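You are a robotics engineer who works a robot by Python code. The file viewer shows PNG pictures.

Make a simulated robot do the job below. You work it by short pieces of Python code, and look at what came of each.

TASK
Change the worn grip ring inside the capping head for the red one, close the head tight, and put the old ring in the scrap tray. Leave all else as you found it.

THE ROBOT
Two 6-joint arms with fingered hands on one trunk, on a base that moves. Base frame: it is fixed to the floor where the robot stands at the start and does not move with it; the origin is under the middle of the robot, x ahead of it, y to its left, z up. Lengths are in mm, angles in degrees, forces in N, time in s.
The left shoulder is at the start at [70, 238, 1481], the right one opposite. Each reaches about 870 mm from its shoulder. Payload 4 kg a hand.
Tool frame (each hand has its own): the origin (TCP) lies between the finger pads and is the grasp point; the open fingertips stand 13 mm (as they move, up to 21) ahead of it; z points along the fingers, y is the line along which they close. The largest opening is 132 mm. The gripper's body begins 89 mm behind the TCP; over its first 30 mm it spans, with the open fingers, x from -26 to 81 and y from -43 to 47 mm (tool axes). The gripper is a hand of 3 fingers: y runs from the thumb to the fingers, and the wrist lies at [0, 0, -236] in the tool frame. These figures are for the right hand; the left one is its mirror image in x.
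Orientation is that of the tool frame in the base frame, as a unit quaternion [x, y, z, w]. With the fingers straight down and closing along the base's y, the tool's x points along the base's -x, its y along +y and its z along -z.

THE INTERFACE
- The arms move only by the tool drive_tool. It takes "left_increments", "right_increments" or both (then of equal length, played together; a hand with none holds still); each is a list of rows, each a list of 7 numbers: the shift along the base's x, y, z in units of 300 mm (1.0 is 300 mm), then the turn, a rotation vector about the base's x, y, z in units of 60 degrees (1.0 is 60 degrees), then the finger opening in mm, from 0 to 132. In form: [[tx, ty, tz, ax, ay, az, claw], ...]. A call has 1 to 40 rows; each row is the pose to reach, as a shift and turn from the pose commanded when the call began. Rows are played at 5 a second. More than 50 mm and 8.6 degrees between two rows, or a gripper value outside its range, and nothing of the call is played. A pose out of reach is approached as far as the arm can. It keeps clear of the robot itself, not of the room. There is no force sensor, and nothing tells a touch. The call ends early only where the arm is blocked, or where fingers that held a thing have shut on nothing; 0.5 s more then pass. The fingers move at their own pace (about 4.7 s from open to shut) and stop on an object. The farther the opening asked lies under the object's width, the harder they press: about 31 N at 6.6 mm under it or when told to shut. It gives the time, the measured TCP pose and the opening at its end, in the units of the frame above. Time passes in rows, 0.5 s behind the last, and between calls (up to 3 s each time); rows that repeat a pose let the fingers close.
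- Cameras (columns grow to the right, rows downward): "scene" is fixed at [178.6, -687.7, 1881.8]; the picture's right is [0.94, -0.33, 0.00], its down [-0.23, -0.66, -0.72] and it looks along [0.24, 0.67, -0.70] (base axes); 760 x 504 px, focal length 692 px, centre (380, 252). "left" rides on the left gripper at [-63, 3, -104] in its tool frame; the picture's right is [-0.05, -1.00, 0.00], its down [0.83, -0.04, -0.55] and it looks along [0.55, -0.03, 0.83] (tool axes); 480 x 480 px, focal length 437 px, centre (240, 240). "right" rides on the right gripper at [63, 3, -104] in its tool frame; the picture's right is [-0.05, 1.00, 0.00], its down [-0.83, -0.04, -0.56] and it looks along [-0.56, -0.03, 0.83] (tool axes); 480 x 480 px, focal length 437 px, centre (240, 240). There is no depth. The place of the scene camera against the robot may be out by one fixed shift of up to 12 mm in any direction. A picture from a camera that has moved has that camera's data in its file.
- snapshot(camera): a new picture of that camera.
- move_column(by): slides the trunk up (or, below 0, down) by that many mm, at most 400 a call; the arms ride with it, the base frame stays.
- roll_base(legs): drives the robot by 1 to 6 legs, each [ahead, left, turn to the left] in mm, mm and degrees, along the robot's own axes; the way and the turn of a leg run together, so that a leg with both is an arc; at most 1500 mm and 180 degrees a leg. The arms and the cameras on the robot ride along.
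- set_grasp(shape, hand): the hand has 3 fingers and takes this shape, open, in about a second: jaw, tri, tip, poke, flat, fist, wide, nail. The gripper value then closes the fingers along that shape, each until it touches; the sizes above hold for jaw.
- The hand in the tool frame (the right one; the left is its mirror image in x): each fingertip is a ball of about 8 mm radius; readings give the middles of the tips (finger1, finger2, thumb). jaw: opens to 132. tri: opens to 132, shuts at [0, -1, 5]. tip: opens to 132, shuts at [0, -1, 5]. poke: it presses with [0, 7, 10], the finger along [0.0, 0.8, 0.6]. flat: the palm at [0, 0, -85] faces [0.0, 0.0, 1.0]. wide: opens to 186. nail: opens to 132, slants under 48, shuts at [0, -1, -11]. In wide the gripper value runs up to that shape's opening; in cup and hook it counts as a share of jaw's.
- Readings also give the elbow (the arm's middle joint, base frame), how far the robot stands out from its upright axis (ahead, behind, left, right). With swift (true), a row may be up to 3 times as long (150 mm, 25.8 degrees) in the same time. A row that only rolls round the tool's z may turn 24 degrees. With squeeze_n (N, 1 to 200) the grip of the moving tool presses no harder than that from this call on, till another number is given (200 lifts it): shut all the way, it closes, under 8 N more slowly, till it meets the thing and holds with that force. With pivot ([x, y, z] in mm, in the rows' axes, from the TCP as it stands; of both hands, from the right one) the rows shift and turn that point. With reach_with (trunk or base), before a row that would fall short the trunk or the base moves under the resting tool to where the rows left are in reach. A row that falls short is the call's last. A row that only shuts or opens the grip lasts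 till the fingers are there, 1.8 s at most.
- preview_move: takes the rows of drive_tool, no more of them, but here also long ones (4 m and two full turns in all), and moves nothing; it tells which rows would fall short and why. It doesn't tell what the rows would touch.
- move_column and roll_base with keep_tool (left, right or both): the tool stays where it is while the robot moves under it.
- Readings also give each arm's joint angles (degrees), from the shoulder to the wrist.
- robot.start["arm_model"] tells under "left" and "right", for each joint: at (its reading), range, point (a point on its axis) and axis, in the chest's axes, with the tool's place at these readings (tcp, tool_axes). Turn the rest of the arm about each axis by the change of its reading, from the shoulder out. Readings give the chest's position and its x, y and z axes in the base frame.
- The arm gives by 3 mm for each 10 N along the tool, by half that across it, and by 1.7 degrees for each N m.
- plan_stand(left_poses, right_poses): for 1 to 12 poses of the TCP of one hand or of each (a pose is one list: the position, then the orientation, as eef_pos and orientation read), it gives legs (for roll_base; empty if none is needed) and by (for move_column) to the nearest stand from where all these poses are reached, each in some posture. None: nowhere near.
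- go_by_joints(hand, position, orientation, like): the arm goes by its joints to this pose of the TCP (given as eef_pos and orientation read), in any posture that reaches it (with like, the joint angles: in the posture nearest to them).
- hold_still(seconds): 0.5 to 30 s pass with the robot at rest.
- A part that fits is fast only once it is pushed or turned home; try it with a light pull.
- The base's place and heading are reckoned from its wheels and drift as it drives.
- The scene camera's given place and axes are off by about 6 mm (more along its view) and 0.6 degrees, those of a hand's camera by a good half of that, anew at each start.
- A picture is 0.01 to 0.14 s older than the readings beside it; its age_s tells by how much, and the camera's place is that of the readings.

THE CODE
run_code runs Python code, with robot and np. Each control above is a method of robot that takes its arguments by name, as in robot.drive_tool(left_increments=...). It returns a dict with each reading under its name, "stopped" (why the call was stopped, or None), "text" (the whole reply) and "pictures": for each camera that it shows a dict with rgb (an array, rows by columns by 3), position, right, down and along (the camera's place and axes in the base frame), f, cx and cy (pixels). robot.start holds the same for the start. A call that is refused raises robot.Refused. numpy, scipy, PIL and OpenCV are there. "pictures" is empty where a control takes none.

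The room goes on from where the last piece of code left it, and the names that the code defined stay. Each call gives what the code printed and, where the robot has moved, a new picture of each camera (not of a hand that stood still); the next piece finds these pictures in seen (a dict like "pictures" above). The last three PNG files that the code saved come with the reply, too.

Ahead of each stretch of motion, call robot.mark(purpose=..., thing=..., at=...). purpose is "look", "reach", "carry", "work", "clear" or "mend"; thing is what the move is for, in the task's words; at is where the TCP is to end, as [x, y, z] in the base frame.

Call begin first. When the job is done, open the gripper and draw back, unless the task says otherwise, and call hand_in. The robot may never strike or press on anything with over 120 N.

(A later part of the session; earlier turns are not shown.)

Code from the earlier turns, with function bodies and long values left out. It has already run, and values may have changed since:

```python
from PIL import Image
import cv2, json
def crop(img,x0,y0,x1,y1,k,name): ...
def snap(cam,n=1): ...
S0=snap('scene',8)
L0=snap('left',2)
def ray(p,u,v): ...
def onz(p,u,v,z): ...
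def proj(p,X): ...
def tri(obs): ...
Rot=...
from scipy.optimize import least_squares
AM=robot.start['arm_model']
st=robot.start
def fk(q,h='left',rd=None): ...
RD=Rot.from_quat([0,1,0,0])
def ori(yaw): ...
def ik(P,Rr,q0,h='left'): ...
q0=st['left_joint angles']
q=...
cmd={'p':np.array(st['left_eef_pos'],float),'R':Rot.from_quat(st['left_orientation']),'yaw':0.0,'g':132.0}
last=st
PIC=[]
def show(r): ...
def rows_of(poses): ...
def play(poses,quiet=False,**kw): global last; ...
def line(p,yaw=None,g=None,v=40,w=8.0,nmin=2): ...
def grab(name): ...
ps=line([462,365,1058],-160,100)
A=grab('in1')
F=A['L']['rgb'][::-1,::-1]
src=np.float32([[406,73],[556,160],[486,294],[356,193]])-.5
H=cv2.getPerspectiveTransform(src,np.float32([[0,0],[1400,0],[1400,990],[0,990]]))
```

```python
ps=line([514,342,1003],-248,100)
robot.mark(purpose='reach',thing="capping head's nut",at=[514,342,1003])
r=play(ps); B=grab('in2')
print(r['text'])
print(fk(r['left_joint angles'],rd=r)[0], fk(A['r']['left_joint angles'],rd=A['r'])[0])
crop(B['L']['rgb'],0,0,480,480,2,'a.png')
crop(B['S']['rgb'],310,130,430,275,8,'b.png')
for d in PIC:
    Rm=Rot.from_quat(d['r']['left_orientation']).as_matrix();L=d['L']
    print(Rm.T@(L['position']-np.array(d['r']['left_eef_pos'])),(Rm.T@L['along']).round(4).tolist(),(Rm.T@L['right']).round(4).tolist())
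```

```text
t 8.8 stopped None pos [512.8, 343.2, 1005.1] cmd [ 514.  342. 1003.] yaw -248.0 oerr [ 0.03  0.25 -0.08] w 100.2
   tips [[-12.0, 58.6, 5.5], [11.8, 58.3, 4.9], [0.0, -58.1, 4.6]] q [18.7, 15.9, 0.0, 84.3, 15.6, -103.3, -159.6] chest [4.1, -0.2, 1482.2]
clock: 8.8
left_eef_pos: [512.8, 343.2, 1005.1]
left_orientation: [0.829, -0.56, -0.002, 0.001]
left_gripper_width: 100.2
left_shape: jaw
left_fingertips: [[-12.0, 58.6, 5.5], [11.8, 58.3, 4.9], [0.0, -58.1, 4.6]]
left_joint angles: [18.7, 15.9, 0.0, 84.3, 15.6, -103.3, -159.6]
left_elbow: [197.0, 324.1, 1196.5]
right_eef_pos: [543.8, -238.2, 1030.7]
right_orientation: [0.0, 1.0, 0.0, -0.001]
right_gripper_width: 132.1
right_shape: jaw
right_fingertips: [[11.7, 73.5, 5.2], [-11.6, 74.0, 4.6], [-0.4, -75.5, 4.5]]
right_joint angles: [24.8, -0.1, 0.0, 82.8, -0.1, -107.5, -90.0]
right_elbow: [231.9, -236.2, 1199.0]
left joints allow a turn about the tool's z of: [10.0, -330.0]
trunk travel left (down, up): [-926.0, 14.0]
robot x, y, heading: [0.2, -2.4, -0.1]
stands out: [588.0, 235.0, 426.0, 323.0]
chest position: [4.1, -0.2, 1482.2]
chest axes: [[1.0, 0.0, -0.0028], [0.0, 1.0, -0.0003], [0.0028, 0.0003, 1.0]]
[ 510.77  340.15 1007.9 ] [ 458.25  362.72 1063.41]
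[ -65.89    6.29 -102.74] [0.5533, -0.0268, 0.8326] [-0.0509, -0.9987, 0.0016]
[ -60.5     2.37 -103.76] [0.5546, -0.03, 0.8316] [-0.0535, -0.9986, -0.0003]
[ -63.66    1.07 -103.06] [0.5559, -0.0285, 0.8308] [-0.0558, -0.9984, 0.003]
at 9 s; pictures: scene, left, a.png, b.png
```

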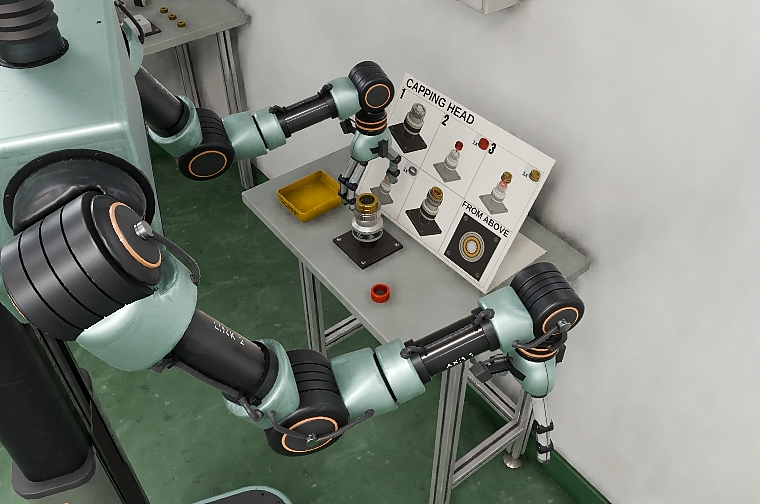

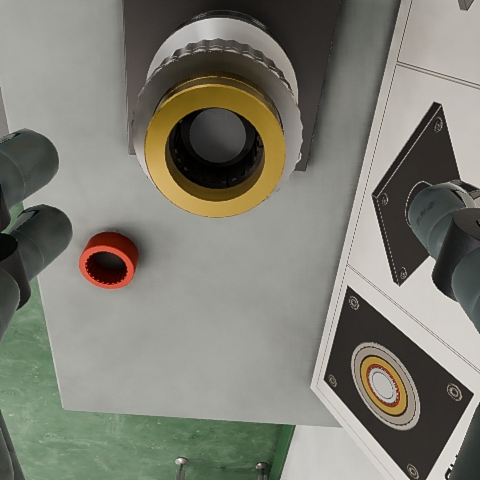

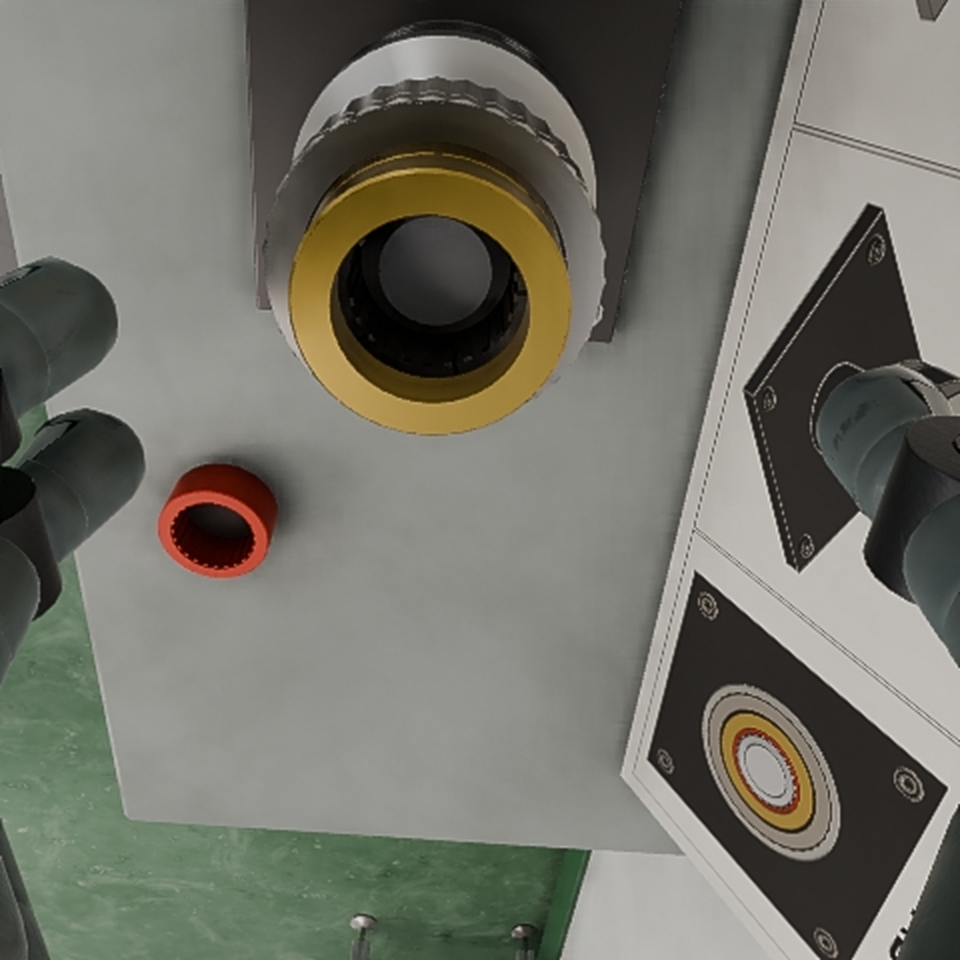

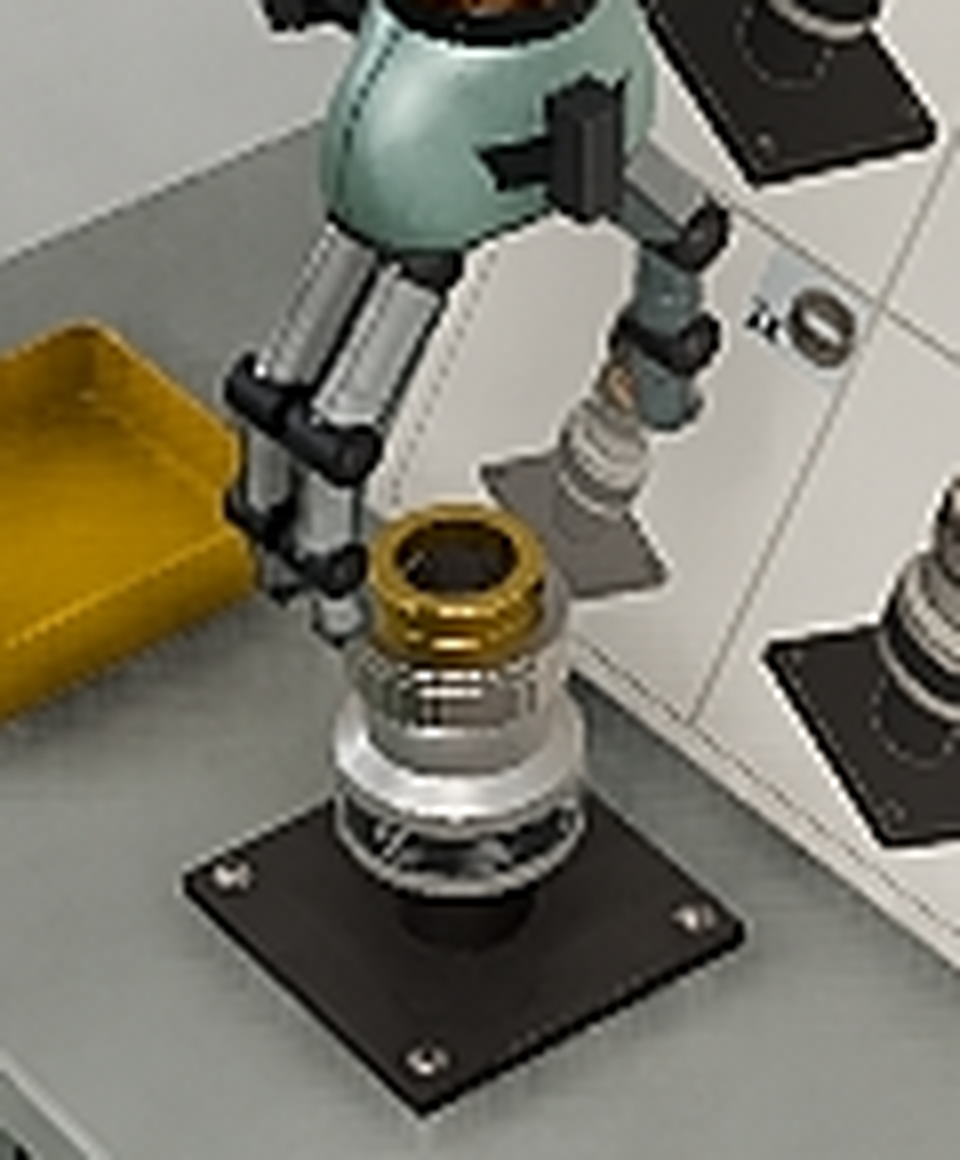

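```python
from scipy.ndimage import map_coordinates, gaussian_filter
from PIL import ImageDraw
al=np.array([0.5546,-0.0285,0.8316]);rt=np.array([-0.0530,-0.9986,0.001]);al/=np.linalg.norm(al);rt-=al*(rt@al);rt/=np.linalg.norm(rt)
RC0=np.stack([rt,np.cross(al,rt),al],1);PC0=np.array([-63.,3.2,-103.7])
HE=np.zeros(6)
def camof(d,he=None,dp=np.zeros(6)):
    he=HE if he is None else he
    Rm=(Rot.from_rotvec(np.radians(dp[3:]))*ori(d['cmd']['yaw'])).as_matrix()
    Rc=Rm@RC0@Rot.from_rotvec(np.radians(he[3:])).as_matrix()
    return dict(position=d['cmd']['p']+dp[:3]+Rm@(PC0+he[:3]),right=Rc[:,0],down=Rc[:,1],along=Rc[:,2],f=437.,cx=240.,cy=240.,rgb=d['L']['rgb'])
def toolcam(he=None):
    he=HE if he is None else he
    Rc=RC0@Rot.from_rotvec(np.radians(he[3:])).as_matrix()
    return dict(position=PC0+he[:3],right=Rc[:,0],down=Rc[:,1],along=Rc[:,2],f=437.,cx=240.,cy=240.)
def circ(c,r,n=120):
    a=np.linspace(0,2*np.pi,n,endpoint=False);return np.array(c,float)+r*np.stack([np.cos(a),np.sin(a),0*a],1)
def onzs(p,uv,z):
    uv=np.asarray(uv,float)
    d=p['along']+np.outer((uv[:,0]-p['cx'])/p['f'],p['right'])+np.outer((uv[:,1]-p['cy'])/p['f'],p['down'])
    return p['position']+d*((z-p['position'][2])/d[:,2])[:,None]
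def edges(img,uv,w=4,thr=6):
    t=np.roll(uv,-1,0)-np.roll(uv,1,0);t/=np.linalg.norm(t,axis=1)[:,None];nn=np.stack([t[:,1],-t[:,0]],1)
    ss=np.arange(-w,w+.01,.1);P=uv[:,None]+nn[:,None]*ss[None,:,None]
    im=np.asarray(img,float)
    if im.ndim==2: im=im[...,None]
    V=np.stack([map_coordinates(gaussian_filter(im[...,k],.7),[P[...,1]-.5,P[...,0]-.5],order=3,mode='nearest') for k in range(im.shape[2])],-1)
    G=np.linalg.norm(np.gradient(V,.1,axis=1),axis=2);i=G.argmax(1)
    ok=(G.max(1)>thr)&(i>0)&(i<len(ss)-1)
    return P[np.arange(len(uv)),i][ok]
def ell(cx,cy,a,b,n=120):
    t=np.linspace(0,2*np.pi,n,endpoint=False);return np.stack([cx+a*np.cos(t),cy+b*np.sin(t)],1)
def fitc(cam,uv,z):
    X=onzs(cam,uv,z)[:,:2];c=X.mean(0)
    r=least_squares(lambda p:np.linalg.norm(X-p[:2],axis=1)-p[2],[*c,np.linalg.norm(X-c,axis=1).mean()],loss='cauchy',f_scale=.2)
    return r.x,np.median(np.abs(r.fun)),uv[np.abs(r.fun)<.4]
def refc(cam,uv,z,ws=(5,2),img=None):
    img=cam['rgb'] if img is None else img
    for w in ws:
        e=edges(img,uv,w);x,m,e=fitc(cam,e,z);uv=proj(cam,circ([*x[:2],z],x[2]))
    return x,m,e
def over(img,box,k,name,curves=(),pts=()):
    x0,y0,x1,y1=box
    im=Image.fromarray(np.asarray(img)[y0:y1,x0:x1].astype(np.uint8)).resize(((x1-x0)*k,(y1-y0)*k),Image.LANCZOS);dr=ImageDraw.Draw(im)
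    cols=['red','lime','cyan','magenta','blue','orange','white']
    for i,c in enumerate(curves):
        for u,v in (np.asarray(c)-[x0,y0])*k: dr.ellipse([u-1,v-1,u+1,v+1],fill=cols[i%7])
    for u,v in pts:
        u=(u-x0)*k;v=(v-y0)*k;dr.line([u-6,v,u+6,v],fill='red');dr.line([u,v-6,u,v+6],fill='red')
    im.save(name)
def ball(cam,c,r):
    d=np.array(c)-cam['position'];d/=np.linalg.norm(d);a=np.cross(d,[1,.1,0]);a/=np.linalg.norm(a);b=np.cross(d,a)
    t=np.linspace(0,2*np.pi,60);return proj(cam,np.array(c)+r*(np.outer(np.cos(t),a)+np.outer(np.sin(t),b)))
for d,o,i in [(A,(165,181.5,47.5,43),(165,183.5,33.5,30)),(B,(215,151,70,66.5),(215,154.5,49.5,47))]:
    cam=camof(d)
    x,m,d['eo']=refc(cam,ell(*o),966);print(x,m,len(d['eo']))
    x,m,d['ei']=refc(cam,ell(*i),966);print(x,m,len(d['ei']))
for z in (955,960,965,970): print(z,[fitc(camof(d),d['eo'],z)[0] for d in (A,B)])
tc=toolcam()
over(B['L']['rgb'],(0,0,480,320),3,'a.png',[B['eo'],B['ei']]+[ball(tc,t,8) for t in B['r']['left_fingertips']],[proj(tc,[0,0,z]) for z in (0,20,37)])
```

```text
[508.41 344.13  23.72] 0.07197742772962101 103
[508.73 344.17  16.71] 0.052362042970448996 120
[504.8  341.48  24.31] 0.055600584430202105 101
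[504.85 341.29  17.19] 0.03221206045211922 120
955 [array([514.27, 344.33,  25.04]), array([506.14, 336.93,  26.23])]
960 [array([511.61, 344.23,  24.44]), array([505.52, 338.98,  25.37])]
965 [array([508.94, 344.14,  23.83]), array([504.9 , 341.03,  24.5 ])]
970 [array([506.27, 344.04,  23.23]), array([504.29, 343.09,  23.64])]
at 9 s; pictures: a.png
```

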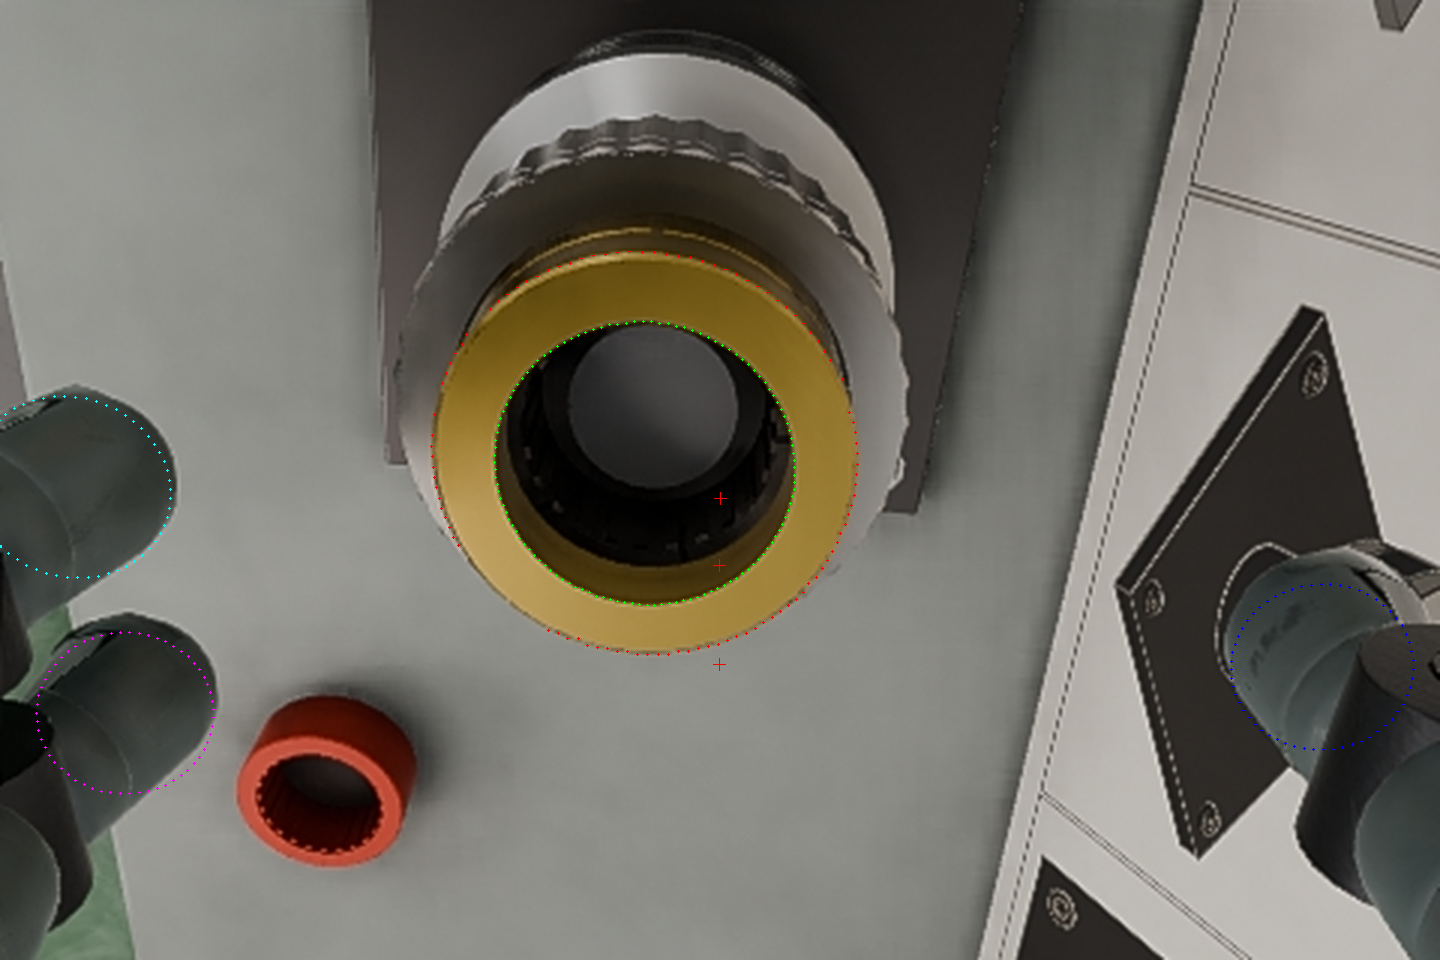

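```python
def tiles(items,name,h=12,k=12,cols=4):
    W=2*h*k;im=Image.new('RGB',(cols*(W+6),((len(items)-1)//cols+1)*(W+6)))
    for i,(img,u,v) in enumerate(items):
        M=np.float32([[1/k,0,u-h-.5+.5/k],[0,1/k,v-h-.5+.5/k]])
        t=Image.fromarray(cv2.warpAffine(np.asarray(img),M,(W,W),flags=cv2.INTER_CUBIC|cv2.WARP_INVERSE_MAP));dr=ImageDraw.Draw(t)
        dr.line([W/2-8,W/2,W/2+8,W/2],fill='red');dr.line([W/2,W/2-8,W/2,W/2+8],fill='red');dr.text((3,3),f'{i}: {u},{v}',fill='cyan')
        im.paste(t,((i%cols)*(W+6),(i//cols)*(W+6)))
    im.save(name)
a=A['L']['rgb'];b=B['L']['rgb'];s0=S0['rgb']
tiles([(a,102.6,16),(b,128.5,154.5),(s0,362.7,268),(b,305,171),(s0,403.2,245.9),(a,206,222),(b,397,63),(a,274.5,30),(s0,333,239.5),(a,259,183.5),(b,311,388),(s0,486,294),(a,380,220),(s0,356,193),(b,63,409.5),(L0['rgb'],98,166.5)],'a.png')
c=[504,344]
cs=[(973,23),(957,30.5),(937,30.5)]
over(a,(90,40,260,240),5,'b.png',[proj(camof(A),circ([*c,z],r)) for z,r in cs])
over(b,(110,0,330,240),5,'c.png',[proj(camof(B),circ([*c,z],r)) for z,r in cs])
```

```text
at 9 s; pictures: a.png, b.png, c.png
```

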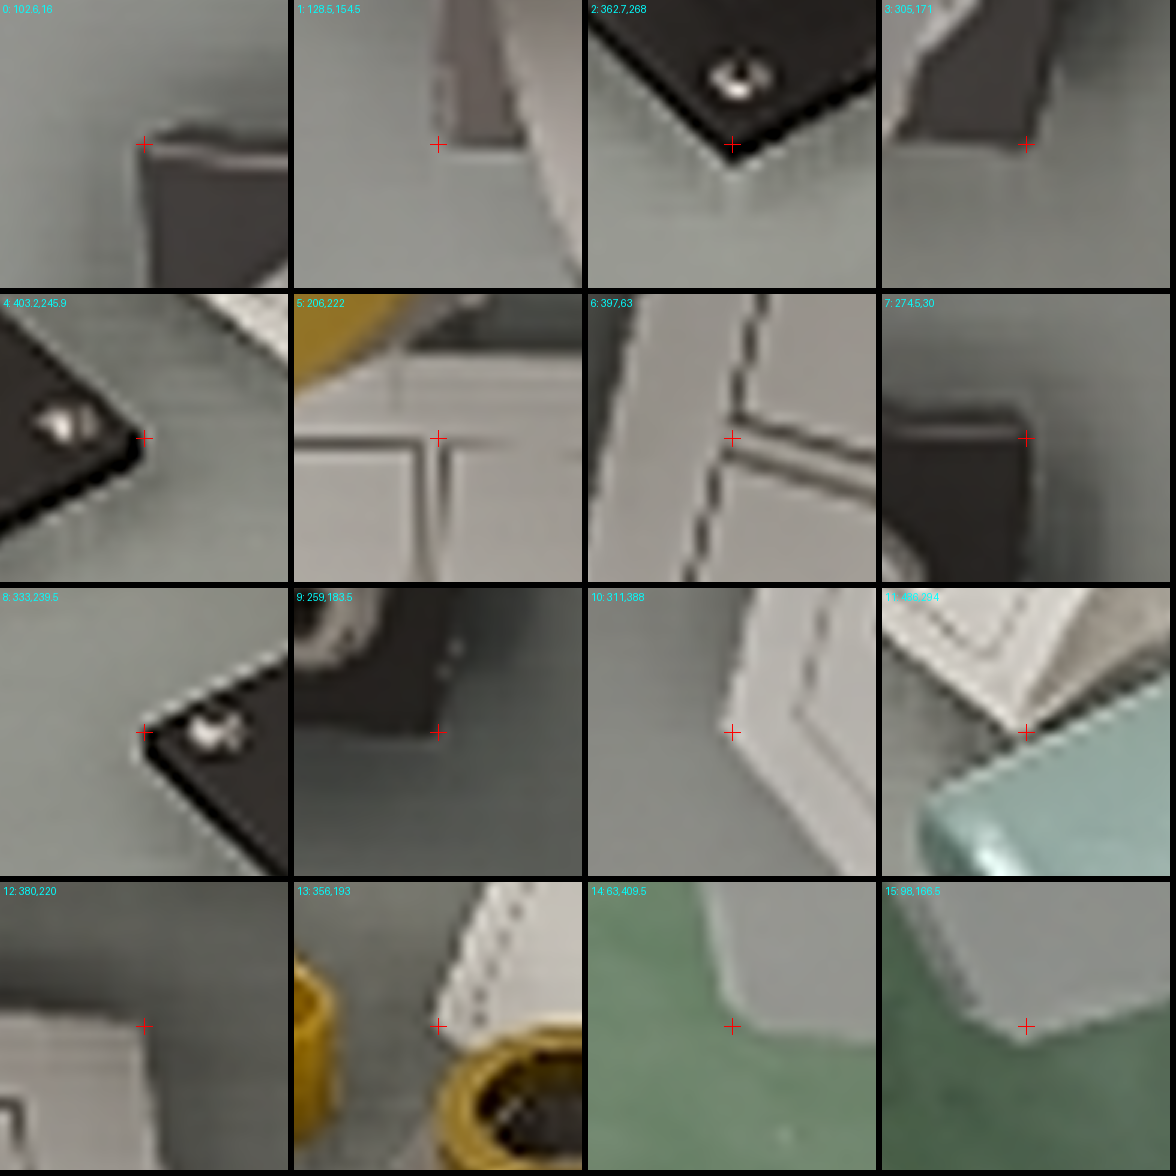

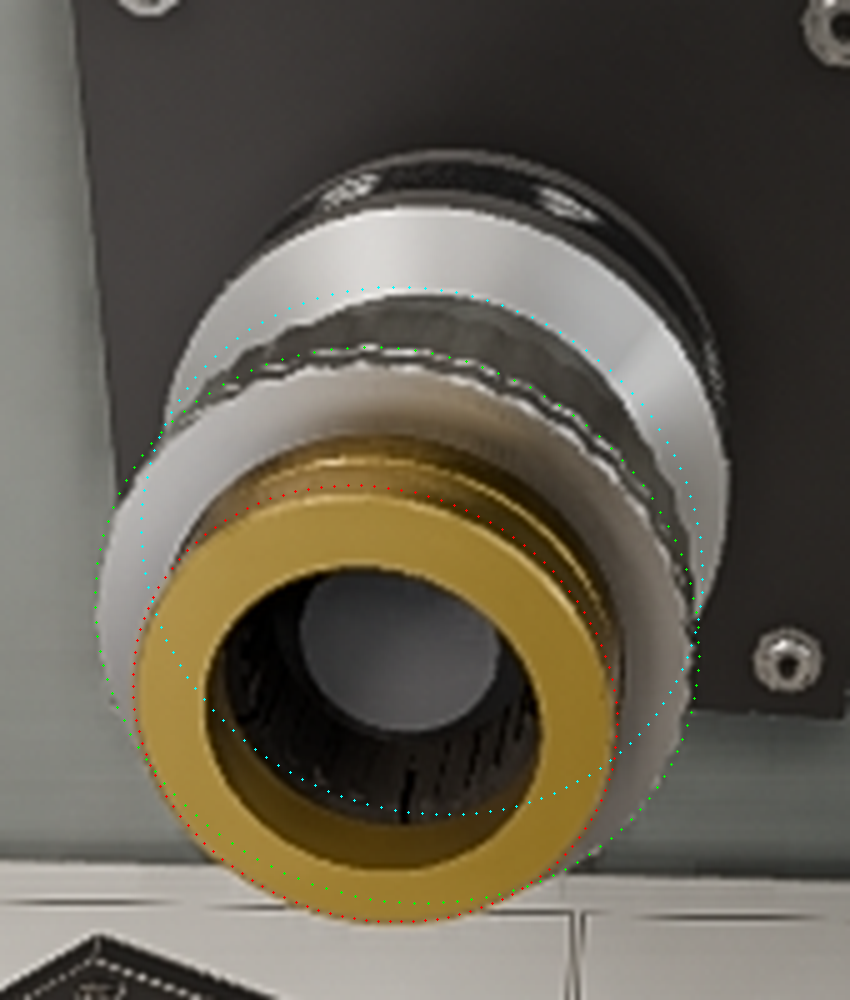

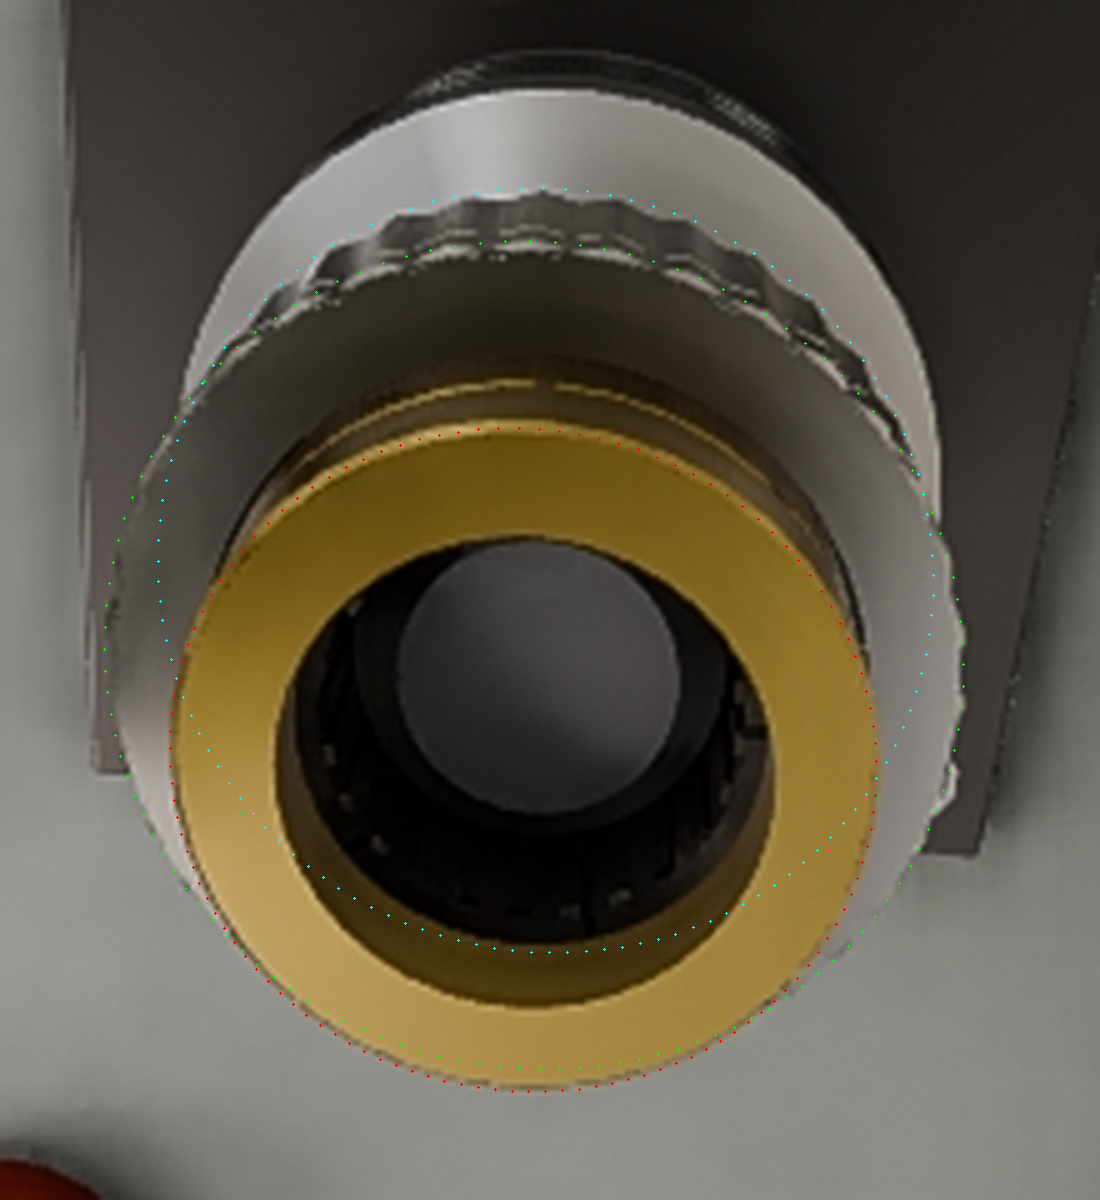

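```python
P0=PIC[0]
def scam(e):
    Rm=np.stack([S0['right'],S0['down'],S0['along']],1)@Rot.from_rotvec(np.radians(e[3:])).as_matrix()
    return dict(position=S0['position']+e[:3],right=Rm[:,0],down=Rm[:,1],along=Rm[:,2],f=S0['f'],cx=380.,cy=252.)
plate_obs=[('in1',(-1,-1),102.3,16.6),('in2',(-1,-1),128.2,154.8),('S',(-1,-1),362.7,267.3),('in2',(1,-1),305.7,171.4),('S',(1,-1),403.5,245.5),('in1',(-1,1),275.1,29.7),('S',(-1,1),332.7,239.8),('in1',(1,1),259,184)]
free_obs=[[('in1',205.5,222.3),('in2',396.8,62.8)],[('in2',310.2,388.2),('S',485.6,294.5)],[('in1',379.5,219.7),('S',355.4,193.4)],[('start',97.5,168),('S',241.5,193.5)]]
def bundle(views,verbose=True):
    nv=len(views)
    x0=np.r_[np.zeros(12),504,344,973,23,16.2,55,18,856,np.zeros(6*nv),np.concatenate([tri([((S0 if n=='S' else camof([d for d in PIC if d['name']==n][0])),u,v) for n,u,v in o])[0] for o in free_obs])]
    def f(x):
        he=x[:6];se=x[6:12];cx,cy,zt,ro,ri,hs,th,zp=x[12:20];dp=x[20:20+6*nv].reshape(-1,6);X=x[20+6*nv:].reshape(-1,3)
        cams={d['name']:camof(d,he,dp[i]) for i,d in enumerate(views)};cams['S']=scam(se)
        res=[he/[2,2,2,.3,.3,.3],se/[8,8,8,.6,.6,.6],(dp/[.4,.4,.4,.08,.08,.08]).ravel()]
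        for d in views:
            for k,r_,wt in (('eo',ro,1.5),('ei',ri,.6)):
                if k in d: res.append((np.linalg.norm(onzs(cams[d['name']],d[k],zt)[:,:2]-[cx,cy],axis=1)-r_)/wt)
        Rz=Rot.from_euler('z',th,degrees=True)
        for n,sg,u,v in plate_obs:
            if n in cams: res.append((proj(cams[n],Rz.apply([sg[0]*hs,sg[1]*hs,0])+[cx,cy,zp])-[u,v])/.5)
        res.append((proj(cams['S'],[cx,cy,zt])-[325+462/11,180+215/11])/.4)
        for o,Xi in zip(free_obs,X):
            for n,u,v in o: res.append((proj(cams[n],Xi)-[u,v])/.6)
        return np.concatenate(res)
    r=least_squares(f,x0);sd=np.sqrt(np.diag(np.linalg.inv(r.jac.T@r.jac)))
    if verbose:
        print('cost',r.cost);print('he',r.x[:6],sd[:6]);print('se',r.x[6:12]);print('head',r.x[12:20],sd[12:20]);print(r.x[20:20+6*nv].reshape(-1,6));print(r.x[20+6*nv:].reshape(-1,3))
    return r.x
x=bundle([P0,A,B])
SC=scam(x[6:12])
c=x[12:14]
over(s0,(345,185,390,250),16,'a.png',[proj(SC,circ([*c,z],r)) for z,r in [(x[14],23),(x[14]-16,30),(x[14]-35,30)]])
```

```text
cost 10.337092066672707
he [ 2.06  0.17 -0.06  0.25  0.06  0.14] [0.91 0.67 1.98 0.16 0.16 0.23]
se [ 1.27 -7.8  -0.97  0.37 -0.63 -0.39]
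head [503.75 344.66 977.25  22.3   15.73  53.96  19.06 858.83] [0.5  0.47 2.49 0.24 0.16 0.41 0.29 3.07]
[[ 0.11 -0.06 -0.07 -0.01 -0.02 -0.  ]
 [ 0.09  0.21  0.33  0.01  0.03  0.02]
 [-0.2  -0.12 -0.25 -0.03  0.01 -0.03]]
[[585.21 387.28 859.24]
 [682.21 128.06 853.95]
 [530.15 518.46 854.34]
 [276.4  610.65 851.19]]
at 9 s; pictures: a.png
```

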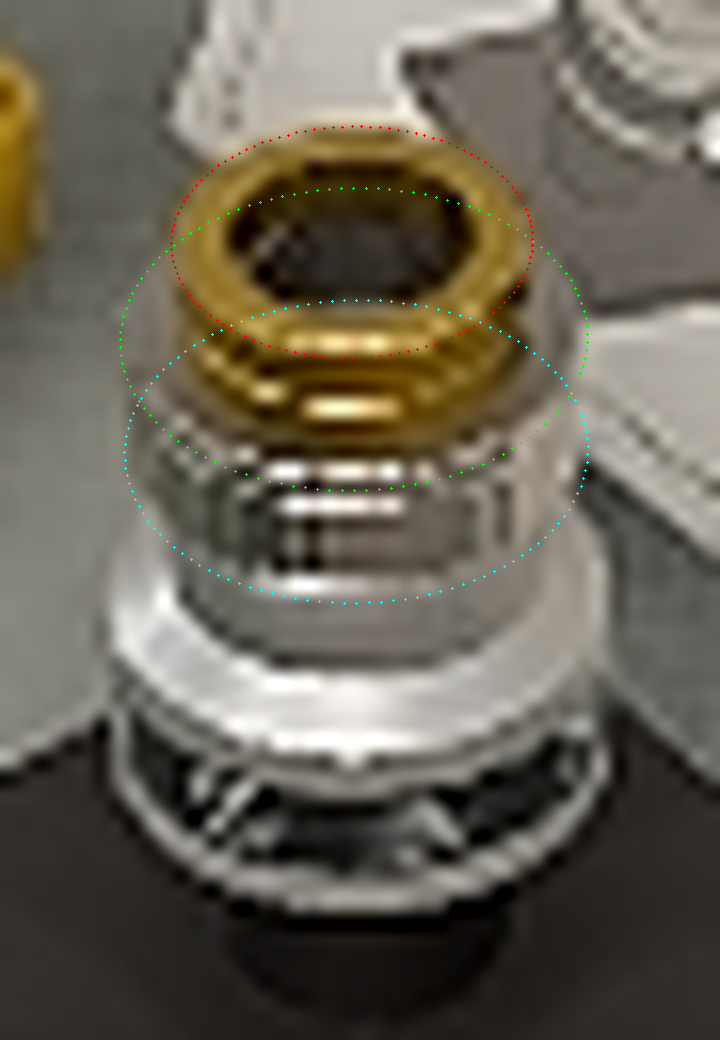

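```python
HE=x[:6].copy()
C=np.array([503.8,344.6])
robot.mark(purpose='reach',thing="capping head's nut",at=[*C,954])
ps=[([510,343,997],-250,78),([506,344,987],-252,78),([*C,975],-254,78),([*C,964],-255,78),([*C,957],-255,78),([*C,954],-255,78)]
r=play(ps); D=grab('in3')
cam=camof(D)
xo,m,D['eo']=refc(cam,proj(cam,circ([*C,977],22.3)),977,ws=(10,4,2));print(xo,m,len(D['eo']))
xi,m,D['ei']=refc(cam,proj(cam,circ([*C,977],15.7)),977,ws=(10,4,2));print(xi,m,len(D['ei']))
tc=toolcam()
over(D['L']['rgb'],(0,0,480,480),2,'a.png',[D['eo'],D['ei']]+[ball(tc,t,8) for t in r['left_fingertips']])
crop(D['S']['rgb'],310,130,430,275,8,'b.png')
x=bundle([P0,A,B,D])
```

```text
t 10.4 stopped None pos [501.3, 345.7, 955.1] cmd [503.8 344.6 954. ] yaw -255.0 oerr [ 0.07  0.09 -0.21] w 76.6
   tips [[-12.0, 46.7, 4.5], [11.7, 45.7, 4.9], [-0.4, -47.8, 4.0]] q [15.7, 15.2, 0.0, 79.5, 14.6, -95.4, -168.0] chest [3.8, -0.1, 1482.2]
[505.12 344.76  22.18] 0.03756906182393216 118
[505.21 344.4   15.76] 0.024037080354598395 120
cost 15.721716489854092
he [ 2.31  0.67 -0.05  0.25  0.06  0.19] [0.69 0.56 1.98 0.15 0.16 0.22]
se [ 1.68 -9.29 -0.75  0.39 -0.65 -0.35]
head [504.06 344.26 977.27  22.23  15.72  53.95  19.02 858.84] [0.41 0.41 2.17 0.17 0.11 0.3  0.29 2.61]
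[[ 0.13 -0.08 -0.08 -0.02 -0.02 -0.  ]
 [ 0.08  0.19  0.27 -0.    0.04  0.03]
 [ 0.44 -0.14 -0.27 -0.03  0.01 -0.03]
 [-0.65  0.04  0.08 -0.01 -0.01 -0.  ]]
[[585.61 386.82 859.15]
 [682.45 127.44 853.89]
 [530.36 517.73 854.88]
 [276.38 611.01 851.32]]
at 10 s; pictures: scene, left, a.png, b.png
```

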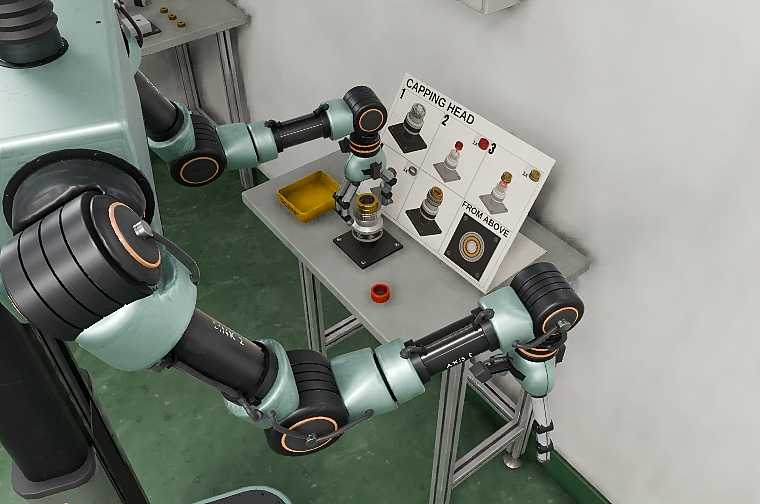

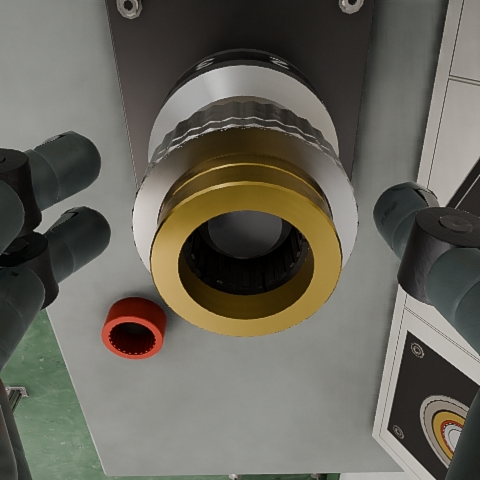

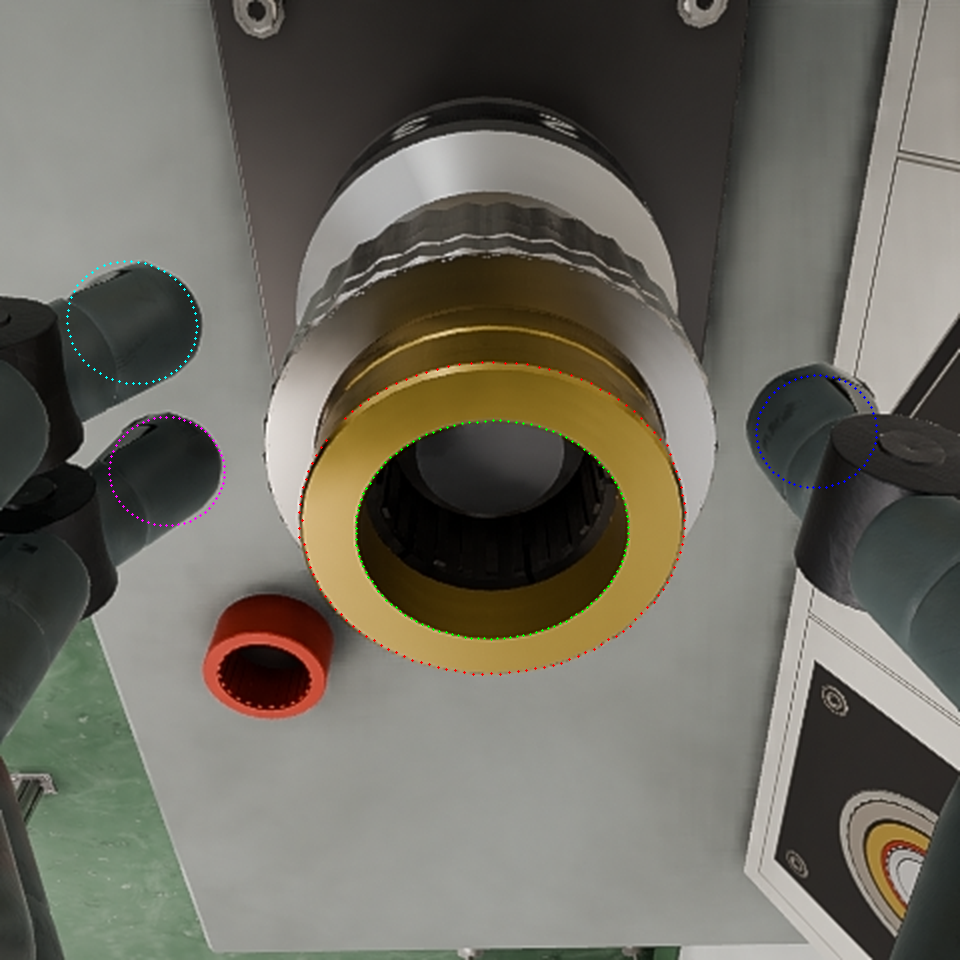

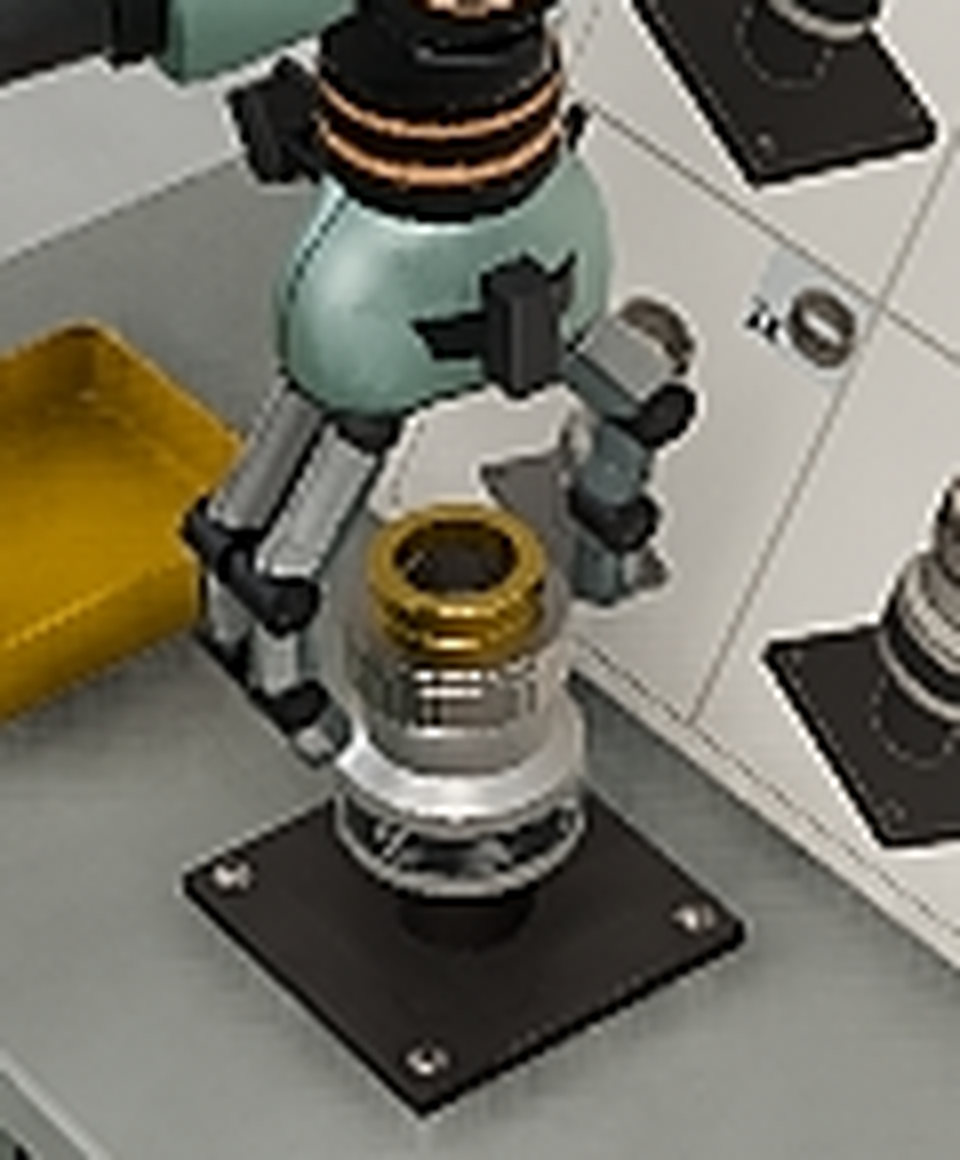

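```python
HE=x[:6].copy();SC=scam(x[6:12])
C=np.array([504.8,344.4])
robot.mark(purpose='reach',thing="capping head's nut",at=[*C,955])
r=play([([*C,955],-255,70),([*C,955],-255,0)]); E=grab('grip')
def brass(d,z=977,ws=(10,4,2)):
    cam=camof(d)
    xo,m,d['eo']=refc(cam,proj(cam,circ([*C,z],22.2)),z,ws=ws)
    xi,m2,d['ei']=refc(cam,proj(cam,circ([*C,z],15.7)),z,ws=ws);print('brass',xo,round(m,2),len(d['eo']),xi,round(m2,2),len(d['ei']))
brass(E)
def view(d,curves=(),box=(310,130,430,275)):
    tc=toolcam()
    over(d['L']['rgb'],(0,0,480,480),2,'a.png',list(curves))
    crop(d['S']['rgb'],*box,7,'b.png')
view(E,[ball(toolcam(),t,8) for t in r['left_fingertips']]);print(r['text'])
```

```text
t 12.3 stopped None pos [503.7, 343.8, 955.2] cmd [504.8 344.4 955. ] yaw -255.0 oerr [-0.09  0.07 -0.3 ] w 51.4
   tips [[-11.8, 32.5, 5.3], [12.4, 33.4, 4.7], [-0.1, -34.1, 3.1]] q [16.0, 15.2, 0.0, 79.2, 14.6, -95.5, -168.1] chest [5.2, 1.9, 1480.3]
brass [503.56 343.88  22.26] 0.04 116 [503.63 343.52  15.81] 0.02 120
clock: 12.3
left_eef_pos: [503.7, 343.8, 955.2]
left_orientation: [0.792, -0.611, 0.0, 0.001]
left_gripper_width: 51.4
left_shape: jaw
left_fingertips: [[-11.8, 32.5, 5.3], [12.4, 33.4, 4.7], [-0.1, -34.1, 3.1]]
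left_joint angles: [16.0, 15.2, 0.0, 79.2, 14.6, -95.5, -168.1]
left_elbow: [184.1, 320.9, 1194.0]
right_eef_pos: [543.9, -238.2, 1030.7]
right_orientation: [0.0, 1.0, 0.0, -0.001]
right_gripper_width: 132.1
right_shape: jaw
right_fingertips: [[11.7, 73.5, 5.2], [-11.6, 74.0, 4.6], [-0.4, -75.5, 4.5]]
right_joint angles: [24.8, 0.0, 0.0, 82.8, -0.1, -107.6, -90.0]
right_elbow: [230.3, -236.2, 1201.7]
left joints allow a turn about the tool's z of: [0.0, -340.0]
trunk travel left (down, up): [-926.0, 14.0]
robot x, y, heading: [0.2, -2.4, -0.1]
stands out: [582.0, 235.0, 431.0, 323.0]
chest position: [5.2, 1.9, 1480.3]
chest axes: [[1.0, -0.0001, -0.003], [0.0001, 1.0, -0.0005], [0.003, 0.0005, 1.0]]
at 12 s; pictures: scene, left, a.png, b.png
```

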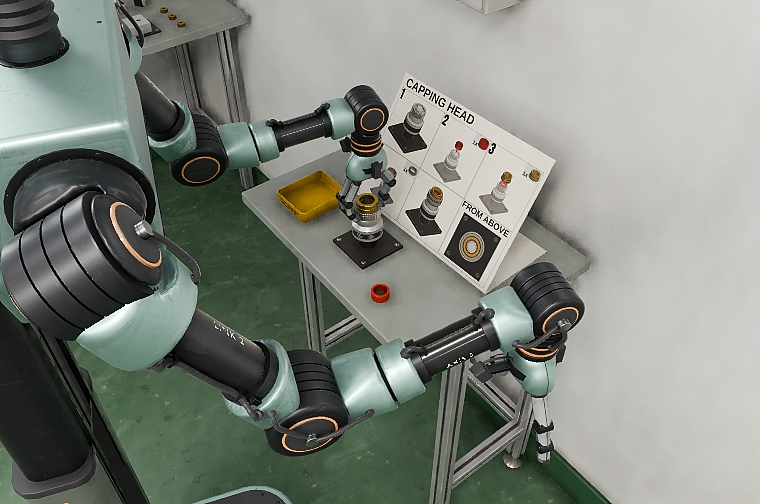

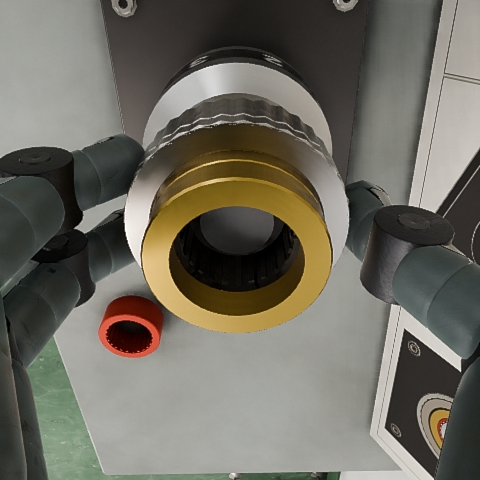

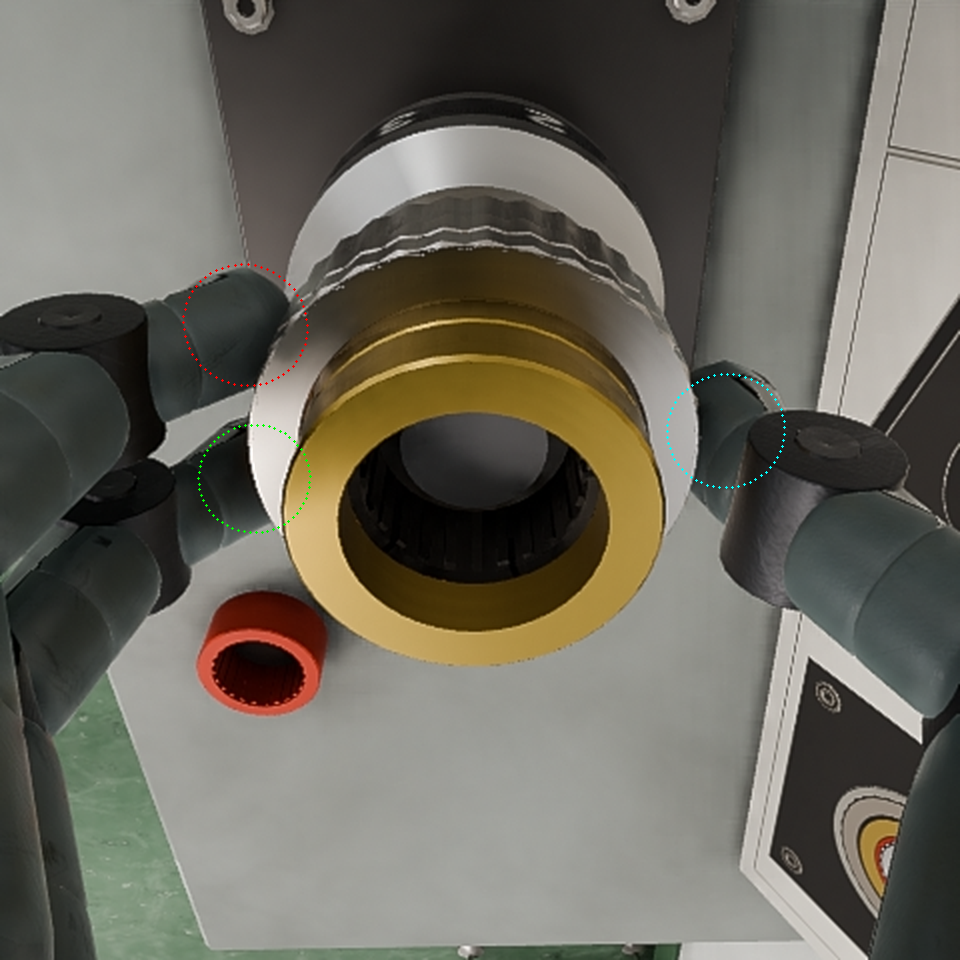

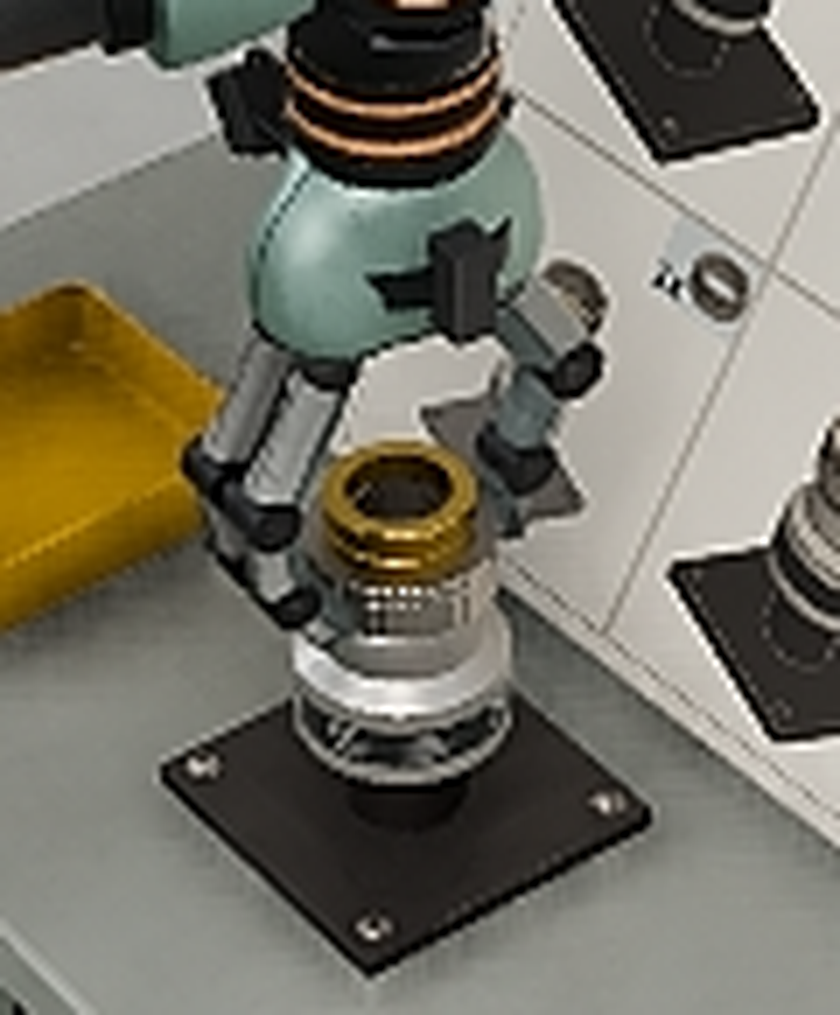

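```python
cam=camof(E);c=[503.6,343.6]
cs=[(962,28.7),(944,28.7)]
over(E['L']['rgb'],(60,30,420,300),4,'a.png',[proj(cam,circ([*c,z],r_,200)) for z,r_ in cs])
def tipsW(d): return ori(d['cmd']['yaw']).apply(d['r']['left_fingertips'])+d['cmd']['p']
over(E['S']['rgb'],(325,165,405,250),12,'b.png',[proj(SC,circ([504,344.3,z],r_)) for z,r_ in cs]+[ball(SC,t,8) for t in tipsW(E)])
over(D['S']['rgb'],(325,165,405,250),12,'c.png',[proj(SC,circ([504,344.3,z],r_)) for z,r_ in cs]+[ball(SC,t,8) for t in tipsW(D)])
```

```text
at 12 s; pictures: a.png, b.png, c.png
```

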